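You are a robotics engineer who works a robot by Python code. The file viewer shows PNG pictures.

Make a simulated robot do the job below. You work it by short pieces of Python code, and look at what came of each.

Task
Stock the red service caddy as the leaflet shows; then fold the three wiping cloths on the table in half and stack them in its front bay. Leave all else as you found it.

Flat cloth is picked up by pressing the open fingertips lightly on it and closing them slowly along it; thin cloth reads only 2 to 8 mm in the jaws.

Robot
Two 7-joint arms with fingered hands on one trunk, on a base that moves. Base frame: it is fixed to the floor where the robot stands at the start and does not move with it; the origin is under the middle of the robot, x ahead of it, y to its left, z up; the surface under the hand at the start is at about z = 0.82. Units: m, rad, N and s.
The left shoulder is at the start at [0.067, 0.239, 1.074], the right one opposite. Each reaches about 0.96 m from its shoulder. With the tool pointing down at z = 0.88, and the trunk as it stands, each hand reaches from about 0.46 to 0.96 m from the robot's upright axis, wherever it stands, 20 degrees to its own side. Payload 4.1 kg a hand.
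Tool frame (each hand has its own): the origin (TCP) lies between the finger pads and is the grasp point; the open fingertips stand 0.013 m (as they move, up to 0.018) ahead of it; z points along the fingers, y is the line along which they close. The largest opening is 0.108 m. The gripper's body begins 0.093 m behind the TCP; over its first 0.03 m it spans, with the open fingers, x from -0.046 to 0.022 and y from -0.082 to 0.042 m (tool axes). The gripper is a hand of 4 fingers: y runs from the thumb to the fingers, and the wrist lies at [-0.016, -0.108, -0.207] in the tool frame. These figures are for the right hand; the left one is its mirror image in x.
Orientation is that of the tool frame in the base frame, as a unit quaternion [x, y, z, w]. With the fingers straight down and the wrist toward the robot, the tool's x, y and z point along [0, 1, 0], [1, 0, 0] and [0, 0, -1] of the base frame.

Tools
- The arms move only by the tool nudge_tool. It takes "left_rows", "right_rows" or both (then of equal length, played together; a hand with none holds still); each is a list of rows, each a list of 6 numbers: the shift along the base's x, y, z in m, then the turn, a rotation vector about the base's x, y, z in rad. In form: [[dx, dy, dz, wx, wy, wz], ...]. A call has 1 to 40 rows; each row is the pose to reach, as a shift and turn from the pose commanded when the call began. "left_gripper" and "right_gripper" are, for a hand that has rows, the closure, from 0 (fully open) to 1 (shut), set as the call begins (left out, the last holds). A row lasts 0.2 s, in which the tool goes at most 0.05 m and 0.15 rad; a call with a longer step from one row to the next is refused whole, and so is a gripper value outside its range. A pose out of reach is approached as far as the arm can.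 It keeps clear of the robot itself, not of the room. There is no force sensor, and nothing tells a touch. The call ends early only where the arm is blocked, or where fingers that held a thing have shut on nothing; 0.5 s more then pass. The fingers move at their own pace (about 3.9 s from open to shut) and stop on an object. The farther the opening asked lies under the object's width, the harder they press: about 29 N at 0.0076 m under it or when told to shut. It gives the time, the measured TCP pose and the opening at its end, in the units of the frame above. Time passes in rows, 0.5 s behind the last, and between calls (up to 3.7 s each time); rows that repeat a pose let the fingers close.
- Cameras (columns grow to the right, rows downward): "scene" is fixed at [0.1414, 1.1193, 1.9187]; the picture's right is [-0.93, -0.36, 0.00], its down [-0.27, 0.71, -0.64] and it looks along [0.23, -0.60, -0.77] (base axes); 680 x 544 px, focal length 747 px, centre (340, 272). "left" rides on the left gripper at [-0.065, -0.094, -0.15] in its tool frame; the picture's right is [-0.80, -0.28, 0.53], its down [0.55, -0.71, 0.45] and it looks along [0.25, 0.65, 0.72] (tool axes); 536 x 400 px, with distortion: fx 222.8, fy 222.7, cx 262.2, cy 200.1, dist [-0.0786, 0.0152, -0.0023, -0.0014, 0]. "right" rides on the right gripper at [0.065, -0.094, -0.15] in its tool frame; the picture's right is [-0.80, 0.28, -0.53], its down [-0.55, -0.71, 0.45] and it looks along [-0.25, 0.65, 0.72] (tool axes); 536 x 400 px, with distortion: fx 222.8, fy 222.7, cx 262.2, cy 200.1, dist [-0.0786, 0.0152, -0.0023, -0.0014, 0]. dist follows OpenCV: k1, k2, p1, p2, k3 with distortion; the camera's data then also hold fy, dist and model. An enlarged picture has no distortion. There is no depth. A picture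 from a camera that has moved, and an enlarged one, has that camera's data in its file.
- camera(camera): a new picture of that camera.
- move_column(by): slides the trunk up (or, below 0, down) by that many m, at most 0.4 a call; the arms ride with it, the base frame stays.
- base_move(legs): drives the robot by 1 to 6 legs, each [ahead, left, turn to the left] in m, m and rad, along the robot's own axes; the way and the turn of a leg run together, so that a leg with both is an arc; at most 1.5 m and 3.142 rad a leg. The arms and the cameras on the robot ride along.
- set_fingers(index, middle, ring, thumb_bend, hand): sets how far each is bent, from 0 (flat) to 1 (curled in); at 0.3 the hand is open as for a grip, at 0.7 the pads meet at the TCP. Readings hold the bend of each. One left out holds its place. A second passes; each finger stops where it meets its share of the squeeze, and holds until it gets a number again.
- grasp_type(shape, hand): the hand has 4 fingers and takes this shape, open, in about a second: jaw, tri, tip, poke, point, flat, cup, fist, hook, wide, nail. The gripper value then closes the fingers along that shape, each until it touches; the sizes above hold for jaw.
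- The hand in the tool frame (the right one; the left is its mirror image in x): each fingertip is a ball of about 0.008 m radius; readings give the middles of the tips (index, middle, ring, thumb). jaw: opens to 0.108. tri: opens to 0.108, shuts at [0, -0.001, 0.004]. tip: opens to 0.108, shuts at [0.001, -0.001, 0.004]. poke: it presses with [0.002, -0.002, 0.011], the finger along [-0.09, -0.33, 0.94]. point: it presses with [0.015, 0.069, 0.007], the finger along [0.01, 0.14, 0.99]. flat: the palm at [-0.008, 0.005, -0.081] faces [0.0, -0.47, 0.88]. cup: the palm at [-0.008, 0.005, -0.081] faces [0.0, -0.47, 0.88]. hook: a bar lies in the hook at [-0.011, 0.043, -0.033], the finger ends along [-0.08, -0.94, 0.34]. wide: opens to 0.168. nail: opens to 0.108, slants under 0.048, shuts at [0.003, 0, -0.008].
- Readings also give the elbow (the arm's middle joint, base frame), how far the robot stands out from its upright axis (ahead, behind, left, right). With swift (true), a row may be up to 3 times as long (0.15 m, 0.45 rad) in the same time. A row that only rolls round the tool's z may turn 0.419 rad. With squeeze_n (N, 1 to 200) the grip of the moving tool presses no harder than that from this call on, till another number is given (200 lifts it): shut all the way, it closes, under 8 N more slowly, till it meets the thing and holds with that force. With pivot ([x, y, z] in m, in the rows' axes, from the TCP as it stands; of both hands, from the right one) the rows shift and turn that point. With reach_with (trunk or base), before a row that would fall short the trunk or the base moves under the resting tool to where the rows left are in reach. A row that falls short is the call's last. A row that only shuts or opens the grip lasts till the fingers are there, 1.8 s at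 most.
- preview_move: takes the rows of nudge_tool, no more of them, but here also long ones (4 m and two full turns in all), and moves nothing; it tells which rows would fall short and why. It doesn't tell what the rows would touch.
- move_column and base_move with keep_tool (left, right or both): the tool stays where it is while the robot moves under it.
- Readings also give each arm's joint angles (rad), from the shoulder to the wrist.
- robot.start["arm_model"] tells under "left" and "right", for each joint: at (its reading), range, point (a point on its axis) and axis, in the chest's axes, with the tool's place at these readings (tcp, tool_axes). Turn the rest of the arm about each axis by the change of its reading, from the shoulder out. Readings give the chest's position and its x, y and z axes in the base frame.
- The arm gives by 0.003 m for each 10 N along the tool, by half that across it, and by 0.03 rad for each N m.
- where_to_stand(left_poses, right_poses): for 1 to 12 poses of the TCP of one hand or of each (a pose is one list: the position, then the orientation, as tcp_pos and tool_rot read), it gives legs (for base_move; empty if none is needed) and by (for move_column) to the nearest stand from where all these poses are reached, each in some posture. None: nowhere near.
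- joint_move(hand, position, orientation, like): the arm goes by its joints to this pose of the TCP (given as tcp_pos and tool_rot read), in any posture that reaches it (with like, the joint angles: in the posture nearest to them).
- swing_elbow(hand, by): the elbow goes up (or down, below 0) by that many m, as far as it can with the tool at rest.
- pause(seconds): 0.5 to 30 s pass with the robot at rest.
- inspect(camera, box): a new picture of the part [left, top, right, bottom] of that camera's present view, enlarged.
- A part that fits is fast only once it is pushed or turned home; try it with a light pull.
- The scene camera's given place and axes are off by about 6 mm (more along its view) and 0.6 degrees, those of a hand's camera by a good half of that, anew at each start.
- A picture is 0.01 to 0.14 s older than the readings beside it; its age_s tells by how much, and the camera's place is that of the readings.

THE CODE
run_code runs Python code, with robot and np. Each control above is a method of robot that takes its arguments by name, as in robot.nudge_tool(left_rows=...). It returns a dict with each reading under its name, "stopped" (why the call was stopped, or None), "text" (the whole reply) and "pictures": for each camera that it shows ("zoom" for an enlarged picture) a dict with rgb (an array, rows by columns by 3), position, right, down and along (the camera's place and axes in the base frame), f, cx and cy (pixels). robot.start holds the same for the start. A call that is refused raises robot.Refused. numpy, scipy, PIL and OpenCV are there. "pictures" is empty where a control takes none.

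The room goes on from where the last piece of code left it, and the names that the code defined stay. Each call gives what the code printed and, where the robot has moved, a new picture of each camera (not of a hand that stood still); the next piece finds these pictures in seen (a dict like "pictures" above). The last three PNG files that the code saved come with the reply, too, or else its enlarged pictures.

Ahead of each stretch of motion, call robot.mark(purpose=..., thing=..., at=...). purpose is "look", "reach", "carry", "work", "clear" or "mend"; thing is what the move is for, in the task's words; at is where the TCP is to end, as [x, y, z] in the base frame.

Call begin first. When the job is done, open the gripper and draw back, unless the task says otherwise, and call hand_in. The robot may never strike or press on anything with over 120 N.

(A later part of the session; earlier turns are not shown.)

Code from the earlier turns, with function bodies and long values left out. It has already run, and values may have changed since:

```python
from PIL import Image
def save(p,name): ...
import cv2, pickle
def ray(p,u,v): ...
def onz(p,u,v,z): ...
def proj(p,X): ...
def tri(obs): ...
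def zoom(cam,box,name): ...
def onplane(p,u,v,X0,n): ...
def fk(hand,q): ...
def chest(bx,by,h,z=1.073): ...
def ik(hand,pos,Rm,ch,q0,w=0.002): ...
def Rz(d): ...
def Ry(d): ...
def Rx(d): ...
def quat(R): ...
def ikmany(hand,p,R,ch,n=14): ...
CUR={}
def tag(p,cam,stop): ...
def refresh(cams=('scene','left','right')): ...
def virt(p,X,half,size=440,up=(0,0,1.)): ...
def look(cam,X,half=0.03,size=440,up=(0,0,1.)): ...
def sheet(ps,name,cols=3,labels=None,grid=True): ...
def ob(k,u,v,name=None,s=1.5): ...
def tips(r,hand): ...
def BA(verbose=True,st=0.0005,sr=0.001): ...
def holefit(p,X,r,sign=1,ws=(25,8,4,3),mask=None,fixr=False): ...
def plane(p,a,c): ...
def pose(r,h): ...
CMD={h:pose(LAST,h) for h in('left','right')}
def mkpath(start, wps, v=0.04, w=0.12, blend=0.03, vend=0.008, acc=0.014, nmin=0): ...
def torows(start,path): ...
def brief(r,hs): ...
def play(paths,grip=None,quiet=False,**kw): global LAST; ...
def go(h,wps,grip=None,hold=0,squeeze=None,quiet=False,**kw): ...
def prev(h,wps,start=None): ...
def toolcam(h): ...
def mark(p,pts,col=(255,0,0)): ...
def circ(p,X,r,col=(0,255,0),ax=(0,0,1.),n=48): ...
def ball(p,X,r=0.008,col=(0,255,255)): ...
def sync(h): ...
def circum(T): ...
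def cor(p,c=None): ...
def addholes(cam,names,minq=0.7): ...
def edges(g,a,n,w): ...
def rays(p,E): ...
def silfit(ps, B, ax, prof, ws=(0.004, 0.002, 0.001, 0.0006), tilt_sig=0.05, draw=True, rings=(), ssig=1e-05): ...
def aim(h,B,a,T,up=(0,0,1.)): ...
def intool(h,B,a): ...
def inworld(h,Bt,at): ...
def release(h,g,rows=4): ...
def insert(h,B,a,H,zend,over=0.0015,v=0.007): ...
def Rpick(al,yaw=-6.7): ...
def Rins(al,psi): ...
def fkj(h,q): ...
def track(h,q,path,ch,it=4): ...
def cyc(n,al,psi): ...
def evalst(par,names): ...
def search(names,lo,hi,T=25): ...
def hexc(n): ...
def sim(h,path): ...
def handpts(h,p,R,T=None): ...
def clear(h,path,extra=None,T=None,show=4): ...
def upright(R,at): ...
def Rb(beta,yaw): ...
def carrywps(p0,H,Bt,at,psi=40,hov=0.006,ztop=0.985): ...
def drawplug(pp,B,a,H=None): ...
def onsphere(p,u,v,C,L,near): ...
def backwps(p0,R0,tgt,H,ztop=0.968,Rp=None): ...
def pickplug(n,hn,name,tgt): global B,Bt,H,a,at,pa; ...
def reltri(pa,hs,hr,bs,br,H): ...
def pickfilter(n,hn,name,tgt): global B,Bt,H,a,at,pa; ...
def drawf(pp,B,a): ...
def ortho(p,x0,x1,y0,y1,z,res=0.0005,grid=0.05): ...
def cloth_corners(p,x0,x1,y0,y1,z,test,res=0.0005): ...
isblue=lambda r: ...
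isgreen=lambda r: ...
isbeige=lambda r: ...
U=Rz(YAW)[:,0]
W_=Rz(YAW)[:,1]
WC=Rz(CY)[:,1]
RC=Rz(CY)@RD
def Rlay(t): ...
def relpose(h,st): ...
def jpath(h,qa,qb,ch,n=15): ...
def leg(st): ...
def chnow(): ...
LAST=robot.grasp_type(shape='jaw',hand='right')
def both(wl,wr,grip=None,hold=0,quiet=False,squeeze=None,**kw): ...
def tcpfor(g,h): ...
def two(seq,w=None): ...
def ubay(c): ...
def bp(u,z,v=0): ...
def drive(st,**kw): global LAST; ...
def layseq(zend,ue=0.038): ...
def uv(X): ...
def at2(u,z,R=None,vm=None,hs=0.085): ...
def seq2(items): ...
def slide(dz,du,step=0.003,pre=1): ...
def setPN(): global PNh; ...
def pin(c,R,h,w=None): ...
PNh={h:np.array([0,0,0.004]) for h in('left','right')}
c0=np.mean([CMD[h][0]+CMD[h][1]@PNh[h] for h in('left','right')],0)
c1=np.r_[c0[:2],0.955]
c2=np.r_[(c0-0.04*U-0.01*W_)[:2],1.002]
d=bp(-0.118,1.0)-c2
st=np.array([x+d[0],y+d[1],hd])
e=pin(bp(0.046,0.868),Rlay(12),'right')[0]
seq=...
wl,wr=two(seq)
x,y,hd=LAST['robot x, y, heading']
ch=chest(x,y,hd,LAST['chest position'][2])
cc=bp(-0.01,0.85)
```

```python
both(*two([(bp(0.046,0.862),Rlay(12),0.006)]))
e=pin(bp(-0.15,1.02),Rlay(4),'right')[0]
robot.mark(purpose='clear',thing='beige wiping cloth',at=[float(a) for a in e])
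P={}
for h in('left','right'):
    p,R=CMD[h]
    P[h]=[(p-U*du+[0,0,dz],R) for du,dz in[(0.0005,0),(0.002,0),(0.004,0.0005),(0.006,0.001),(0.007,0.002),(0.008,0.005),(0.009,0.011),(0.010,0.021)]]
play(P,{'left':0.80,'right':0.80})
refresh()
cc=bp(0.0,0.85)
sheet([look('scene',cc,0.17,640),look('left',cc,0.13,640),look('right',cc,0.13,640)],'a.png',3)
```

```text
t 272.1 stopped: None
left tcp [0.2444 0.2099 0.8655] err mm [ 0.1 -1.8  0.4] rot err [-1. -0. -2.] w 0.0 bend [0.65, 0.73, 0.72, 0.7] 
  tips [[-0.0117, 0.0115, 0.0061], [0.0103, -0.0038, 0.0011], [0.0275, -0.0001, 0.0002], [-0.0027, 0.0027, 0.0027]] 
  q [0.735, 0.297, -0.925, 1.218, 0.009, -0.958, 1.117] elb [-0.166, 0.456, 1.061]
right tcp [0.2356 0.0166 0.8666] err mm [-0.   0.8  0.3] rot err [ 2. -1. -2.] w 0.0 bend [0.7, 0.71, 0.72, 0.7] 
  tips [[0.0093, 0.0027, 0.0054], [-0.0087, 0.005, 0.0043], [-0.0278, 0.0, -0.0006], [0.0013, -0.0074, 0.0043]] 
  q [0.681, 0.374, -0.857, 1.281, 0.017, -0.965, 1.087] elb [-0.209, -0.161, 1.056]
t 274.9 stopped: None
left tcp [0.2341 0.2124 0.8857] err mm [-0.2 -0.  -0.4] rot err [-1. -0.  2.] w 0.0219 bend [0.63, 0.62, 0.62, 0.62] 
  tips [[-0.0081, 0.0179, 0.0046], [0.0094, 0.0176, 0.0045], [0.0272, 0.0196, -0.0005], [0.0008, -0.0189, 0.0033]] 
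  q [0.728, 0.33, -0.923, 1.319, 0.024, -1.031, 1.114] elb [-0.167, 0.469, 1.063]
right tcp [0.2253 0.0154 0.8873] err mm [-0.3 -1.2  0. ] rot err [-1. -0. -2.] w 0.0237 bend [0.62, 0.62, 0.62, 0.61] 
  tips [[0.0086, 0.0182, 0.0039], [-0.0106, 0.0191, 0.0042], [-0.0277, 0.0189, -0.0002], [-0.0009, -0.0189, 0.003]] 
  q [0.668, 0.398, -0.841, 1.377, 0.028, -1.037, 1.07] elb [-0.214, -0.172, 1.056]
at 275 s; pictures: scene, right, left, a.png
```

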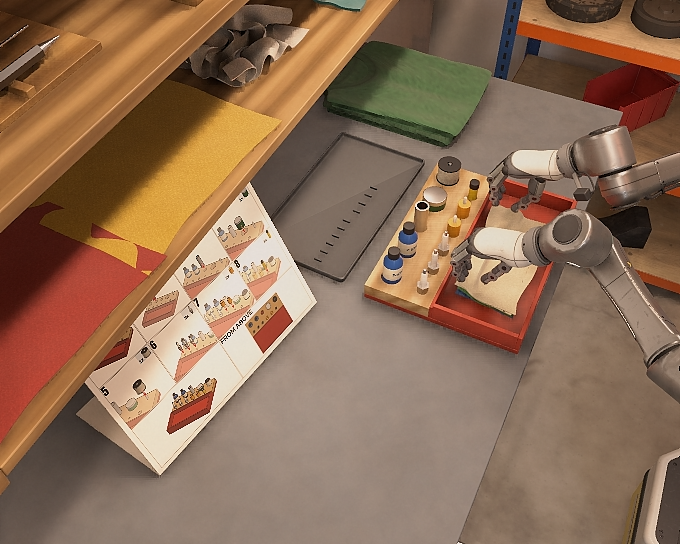

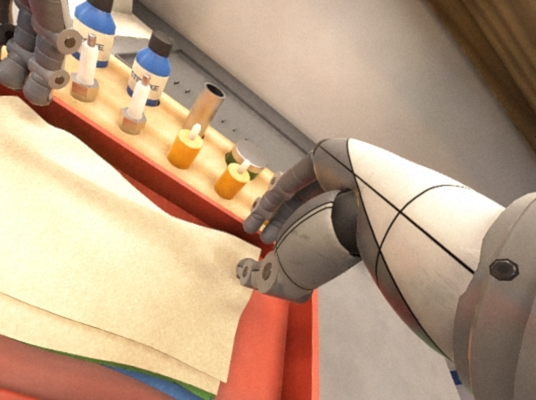

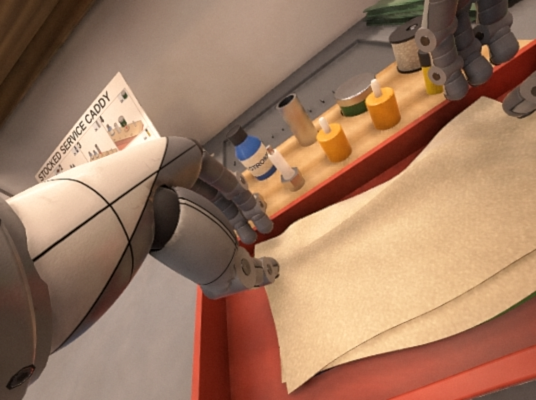

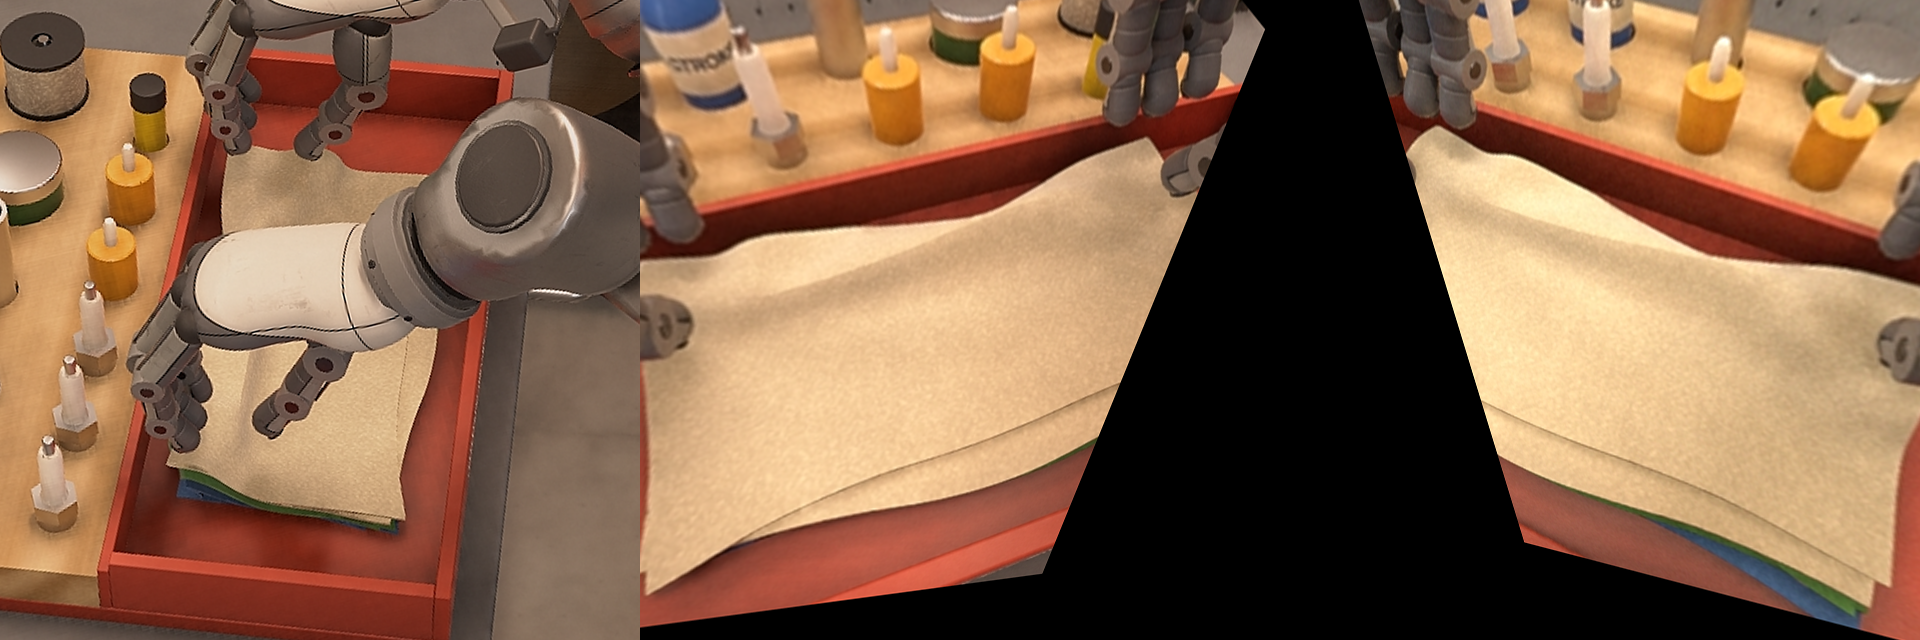

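```python
PNh={h:np.array([0,0,0.004]) for h in('left','right')}
wl=[(bp(0.005,0.935,0.10),Rlay(9),0.025),(bp(-0.15,1.025,0.125),Rlay(4))]
wr=[(bp(0.005,0.935,-0.10),Rlay(9),0.025),(bp(-0.15,1.025,-0.125),Rlay(4))]
robot.mark(purpose='clear',thing='stacked wiping cloths and service caddy',at=[float(a) for a in wr[-1][0]])
both(wl,wr,grip=0.0,v=0.022)
refresh()
cc=bp(0.05,0.86)
sheet([look('scene',cc,0.21,1000)],'a.png',1)
sheet([look('left',cc,0.2,900),look('right',cc,0.2,900)],'b.png',2)
print(LAST['left_width'],LAST['right_width'])
```

```text
t 277.9 stopped: None
left tcp [0.0556 0.2523 1.0248] err mm [ 0.  -0.4 -0.2] rot err [ 1. -5.  3.] w 0.1056 bend [0.3, 0.3, 0.3, 0.31] 
  tips [[-0.0083, 0.0608, 0.0037], [0.0105, 0.0622, 0.0054], [0.028, 0.062, 0.0003], [0.0077, -0.0614, 0.0024]] 
  q [0.618, 0.511, -0.82, 2.175, 0.206, -1.747, 1.084] elb [-0.197, 0.546, 1.06]
right tcp [0.0376 0.0021 1.0249] err mm [ 0.4 -1.2 -0.1] rot err [ 1. -5. -3.] w 0.1054 bend [0.31, 0.3, 0.3, 0.31] 
  tips [[0.0093, 0.0581, 0.0046], [-0.009, 0.0609, 0.0037], [-0.0283, 0.0622, -0.0011], [-0.0071, -0.0617, 0.0028]] 
  q [0.543, 0.585, -0.74, 2.232, 0.216, -1.74, 1.063] elb [-0.261, -0.246, 1.057]
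0.1056 0.1054
at 278 s; pictures: scene, right, left, a.png, b.png
```

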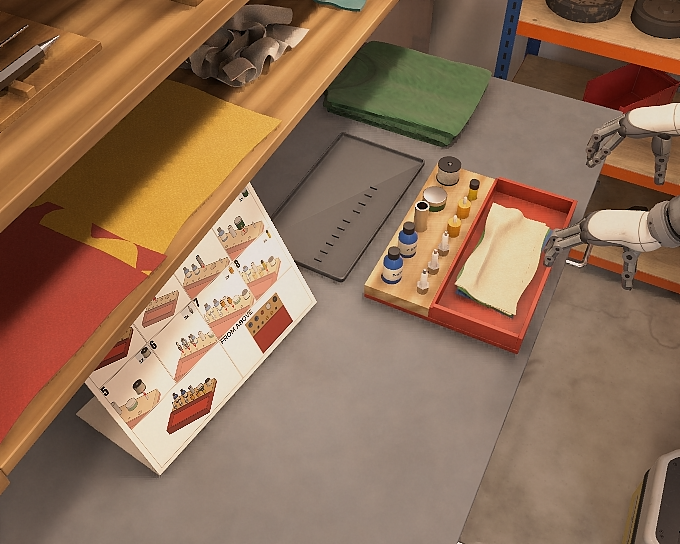

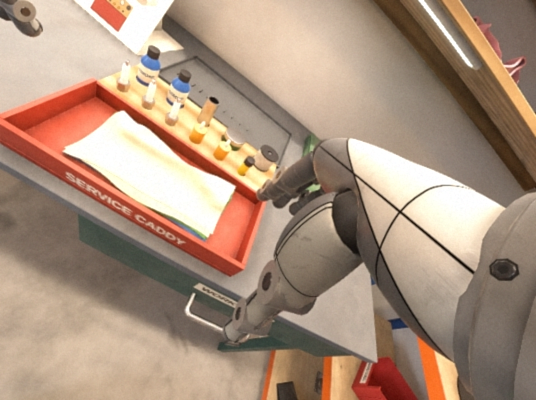

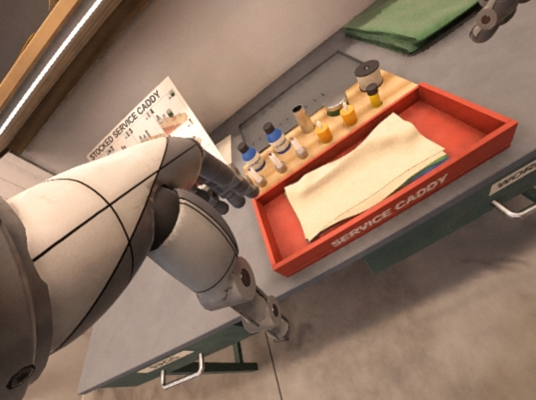

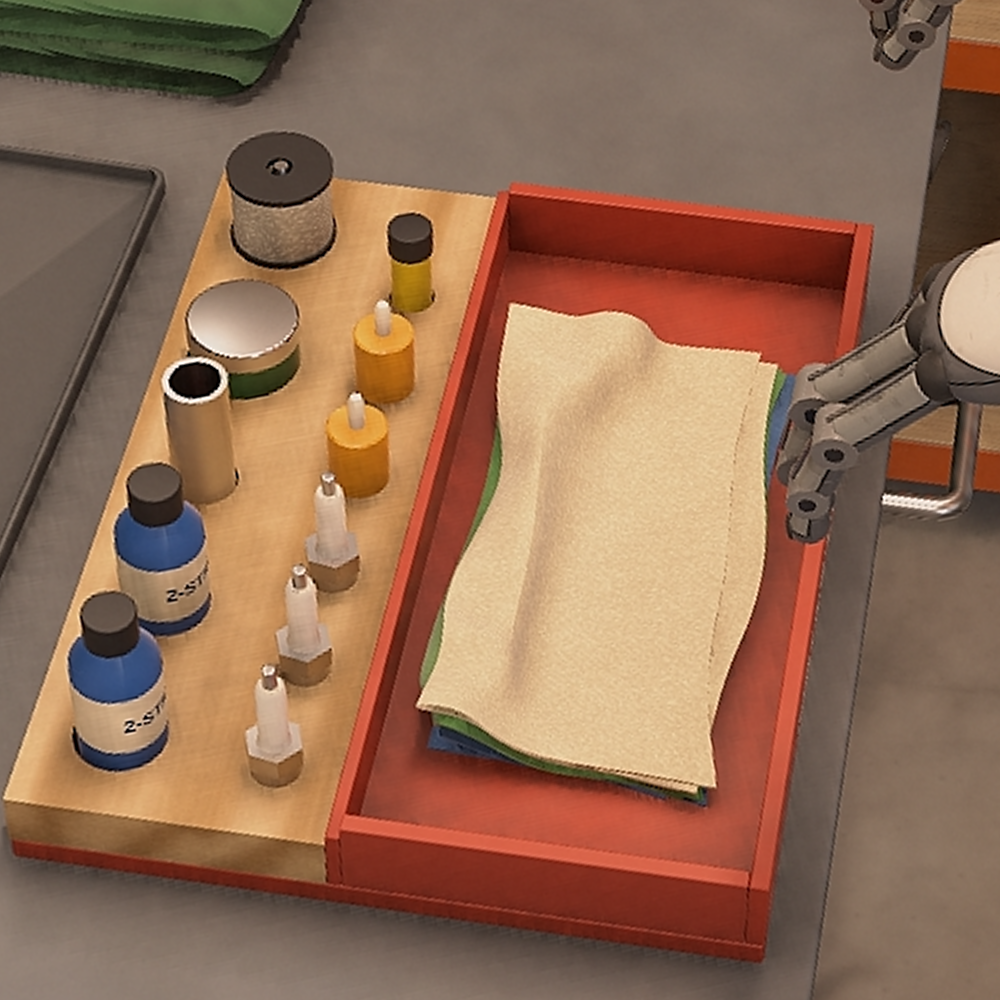

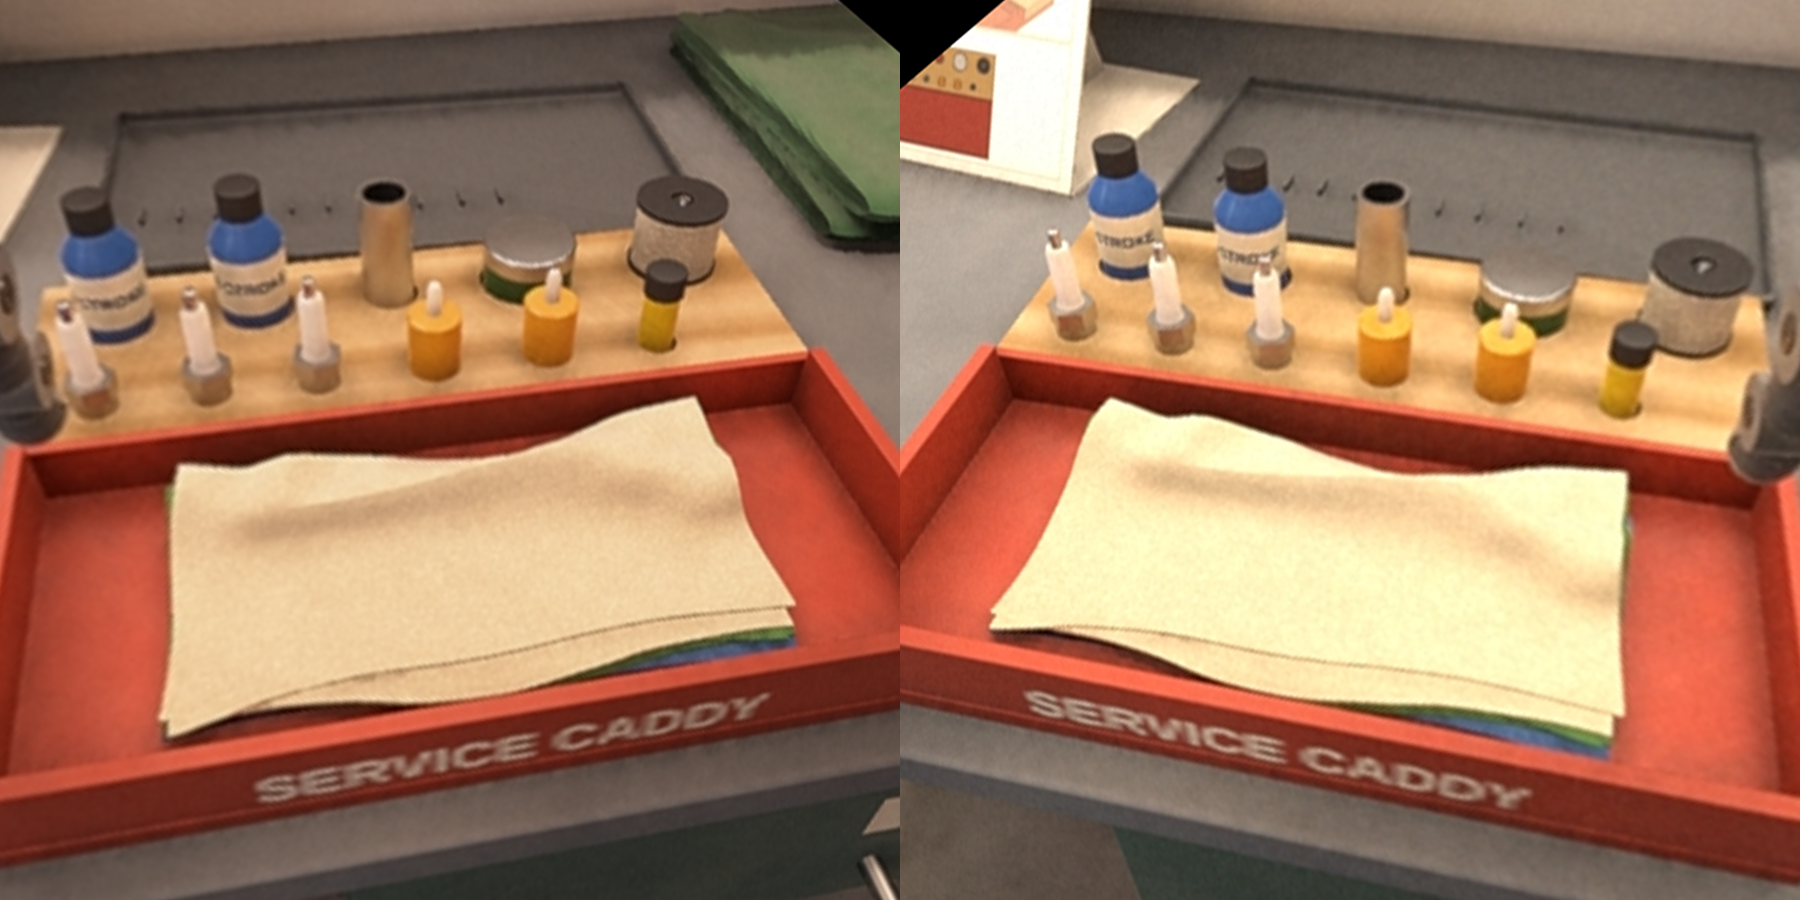

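```python
s0=robot.start['pictures']['scene']['rgb']; s1=CUR['scene']['rgb']
df=np.abs(cv2.GaussianBlur(s0,(5,5),0).astype(int)-cv2.GaussianBlur(s1,(5,5),0).astype(int)).max(-1)
sheet([s0,s1,np.repeat(np.clip(df*4,0,255).astype(np.uint8)[...,None],3,-1)],'a.png',3)
ims=[ortho(CUR[c],0.09,0.31,-0.09,0.32,0.85,0.0005)[0] for c in('scene','left','right')]
sheet(ims,'b.png',1)
z=robot.inspect(camera='scene',box=[70,170,330,480])['pictures']['zoom']['rgb']; Image.fromarray(z).save('c.png')
```

```text
at 278 s; pictures: b.png, c.png
```

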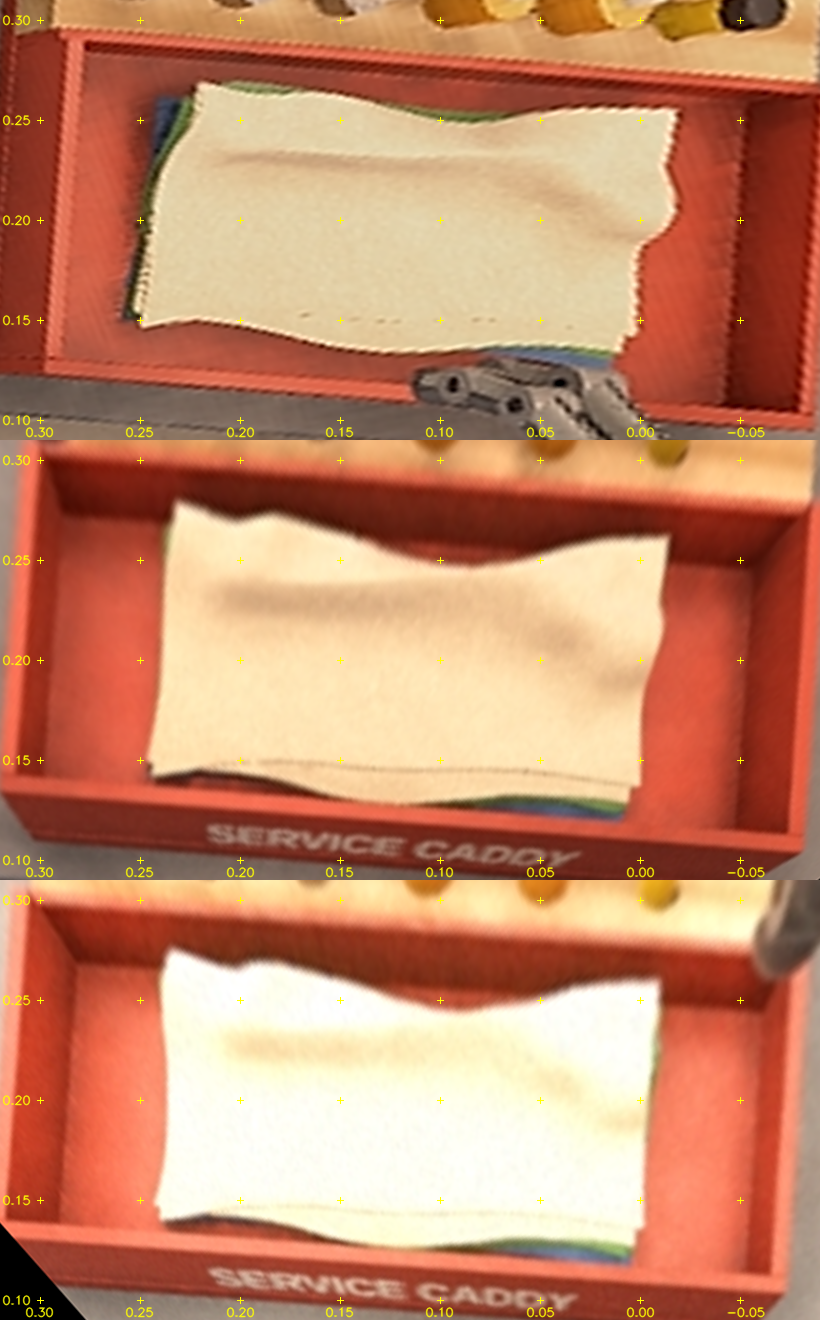

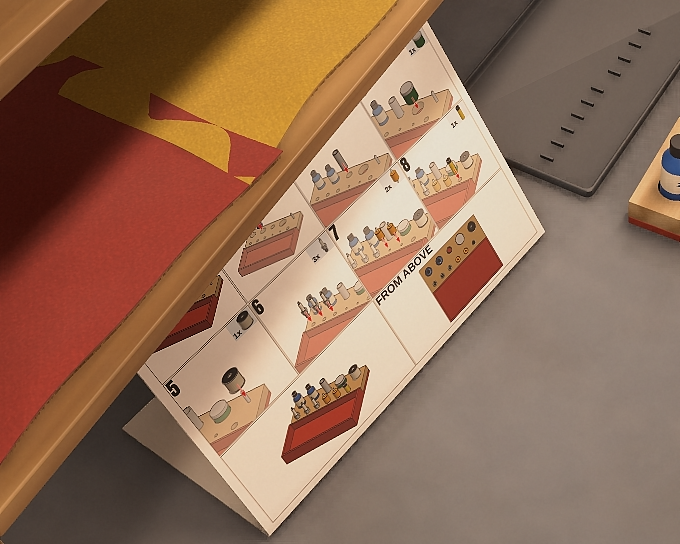

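```python
sheet([s0,s1,np.repeat(np.clip(df*4,0,255).astype(np.uint8)[...,None],3,-1)],'d.png',2)
```

```text
at 278 s; pictures: d.png
```

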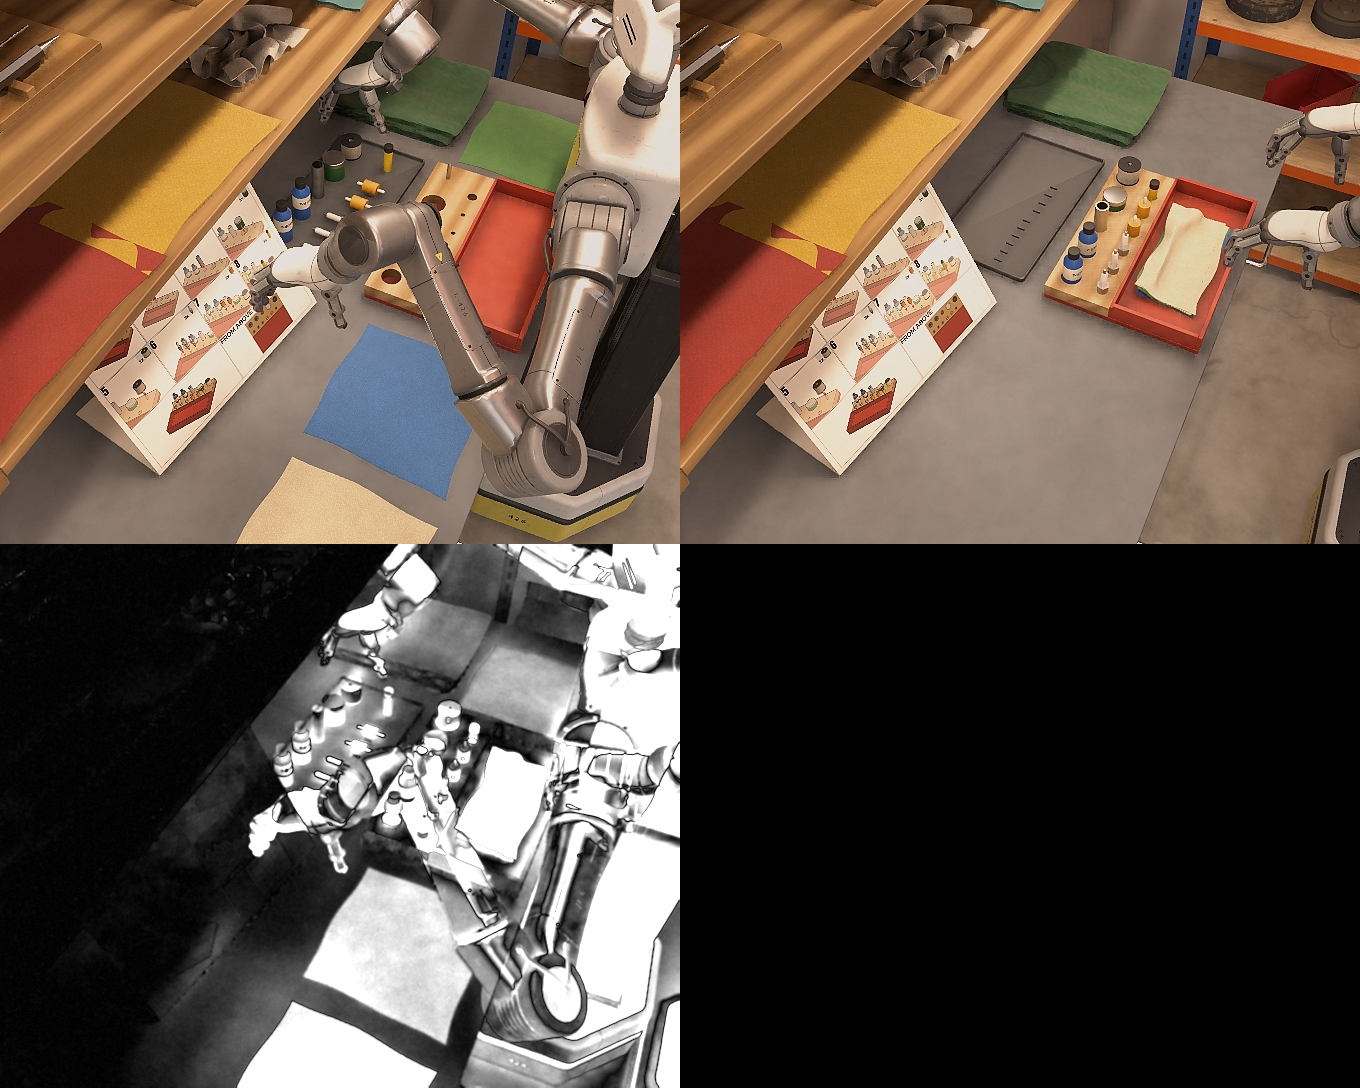

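Request:
hand_in()

```text
Handed in.
```

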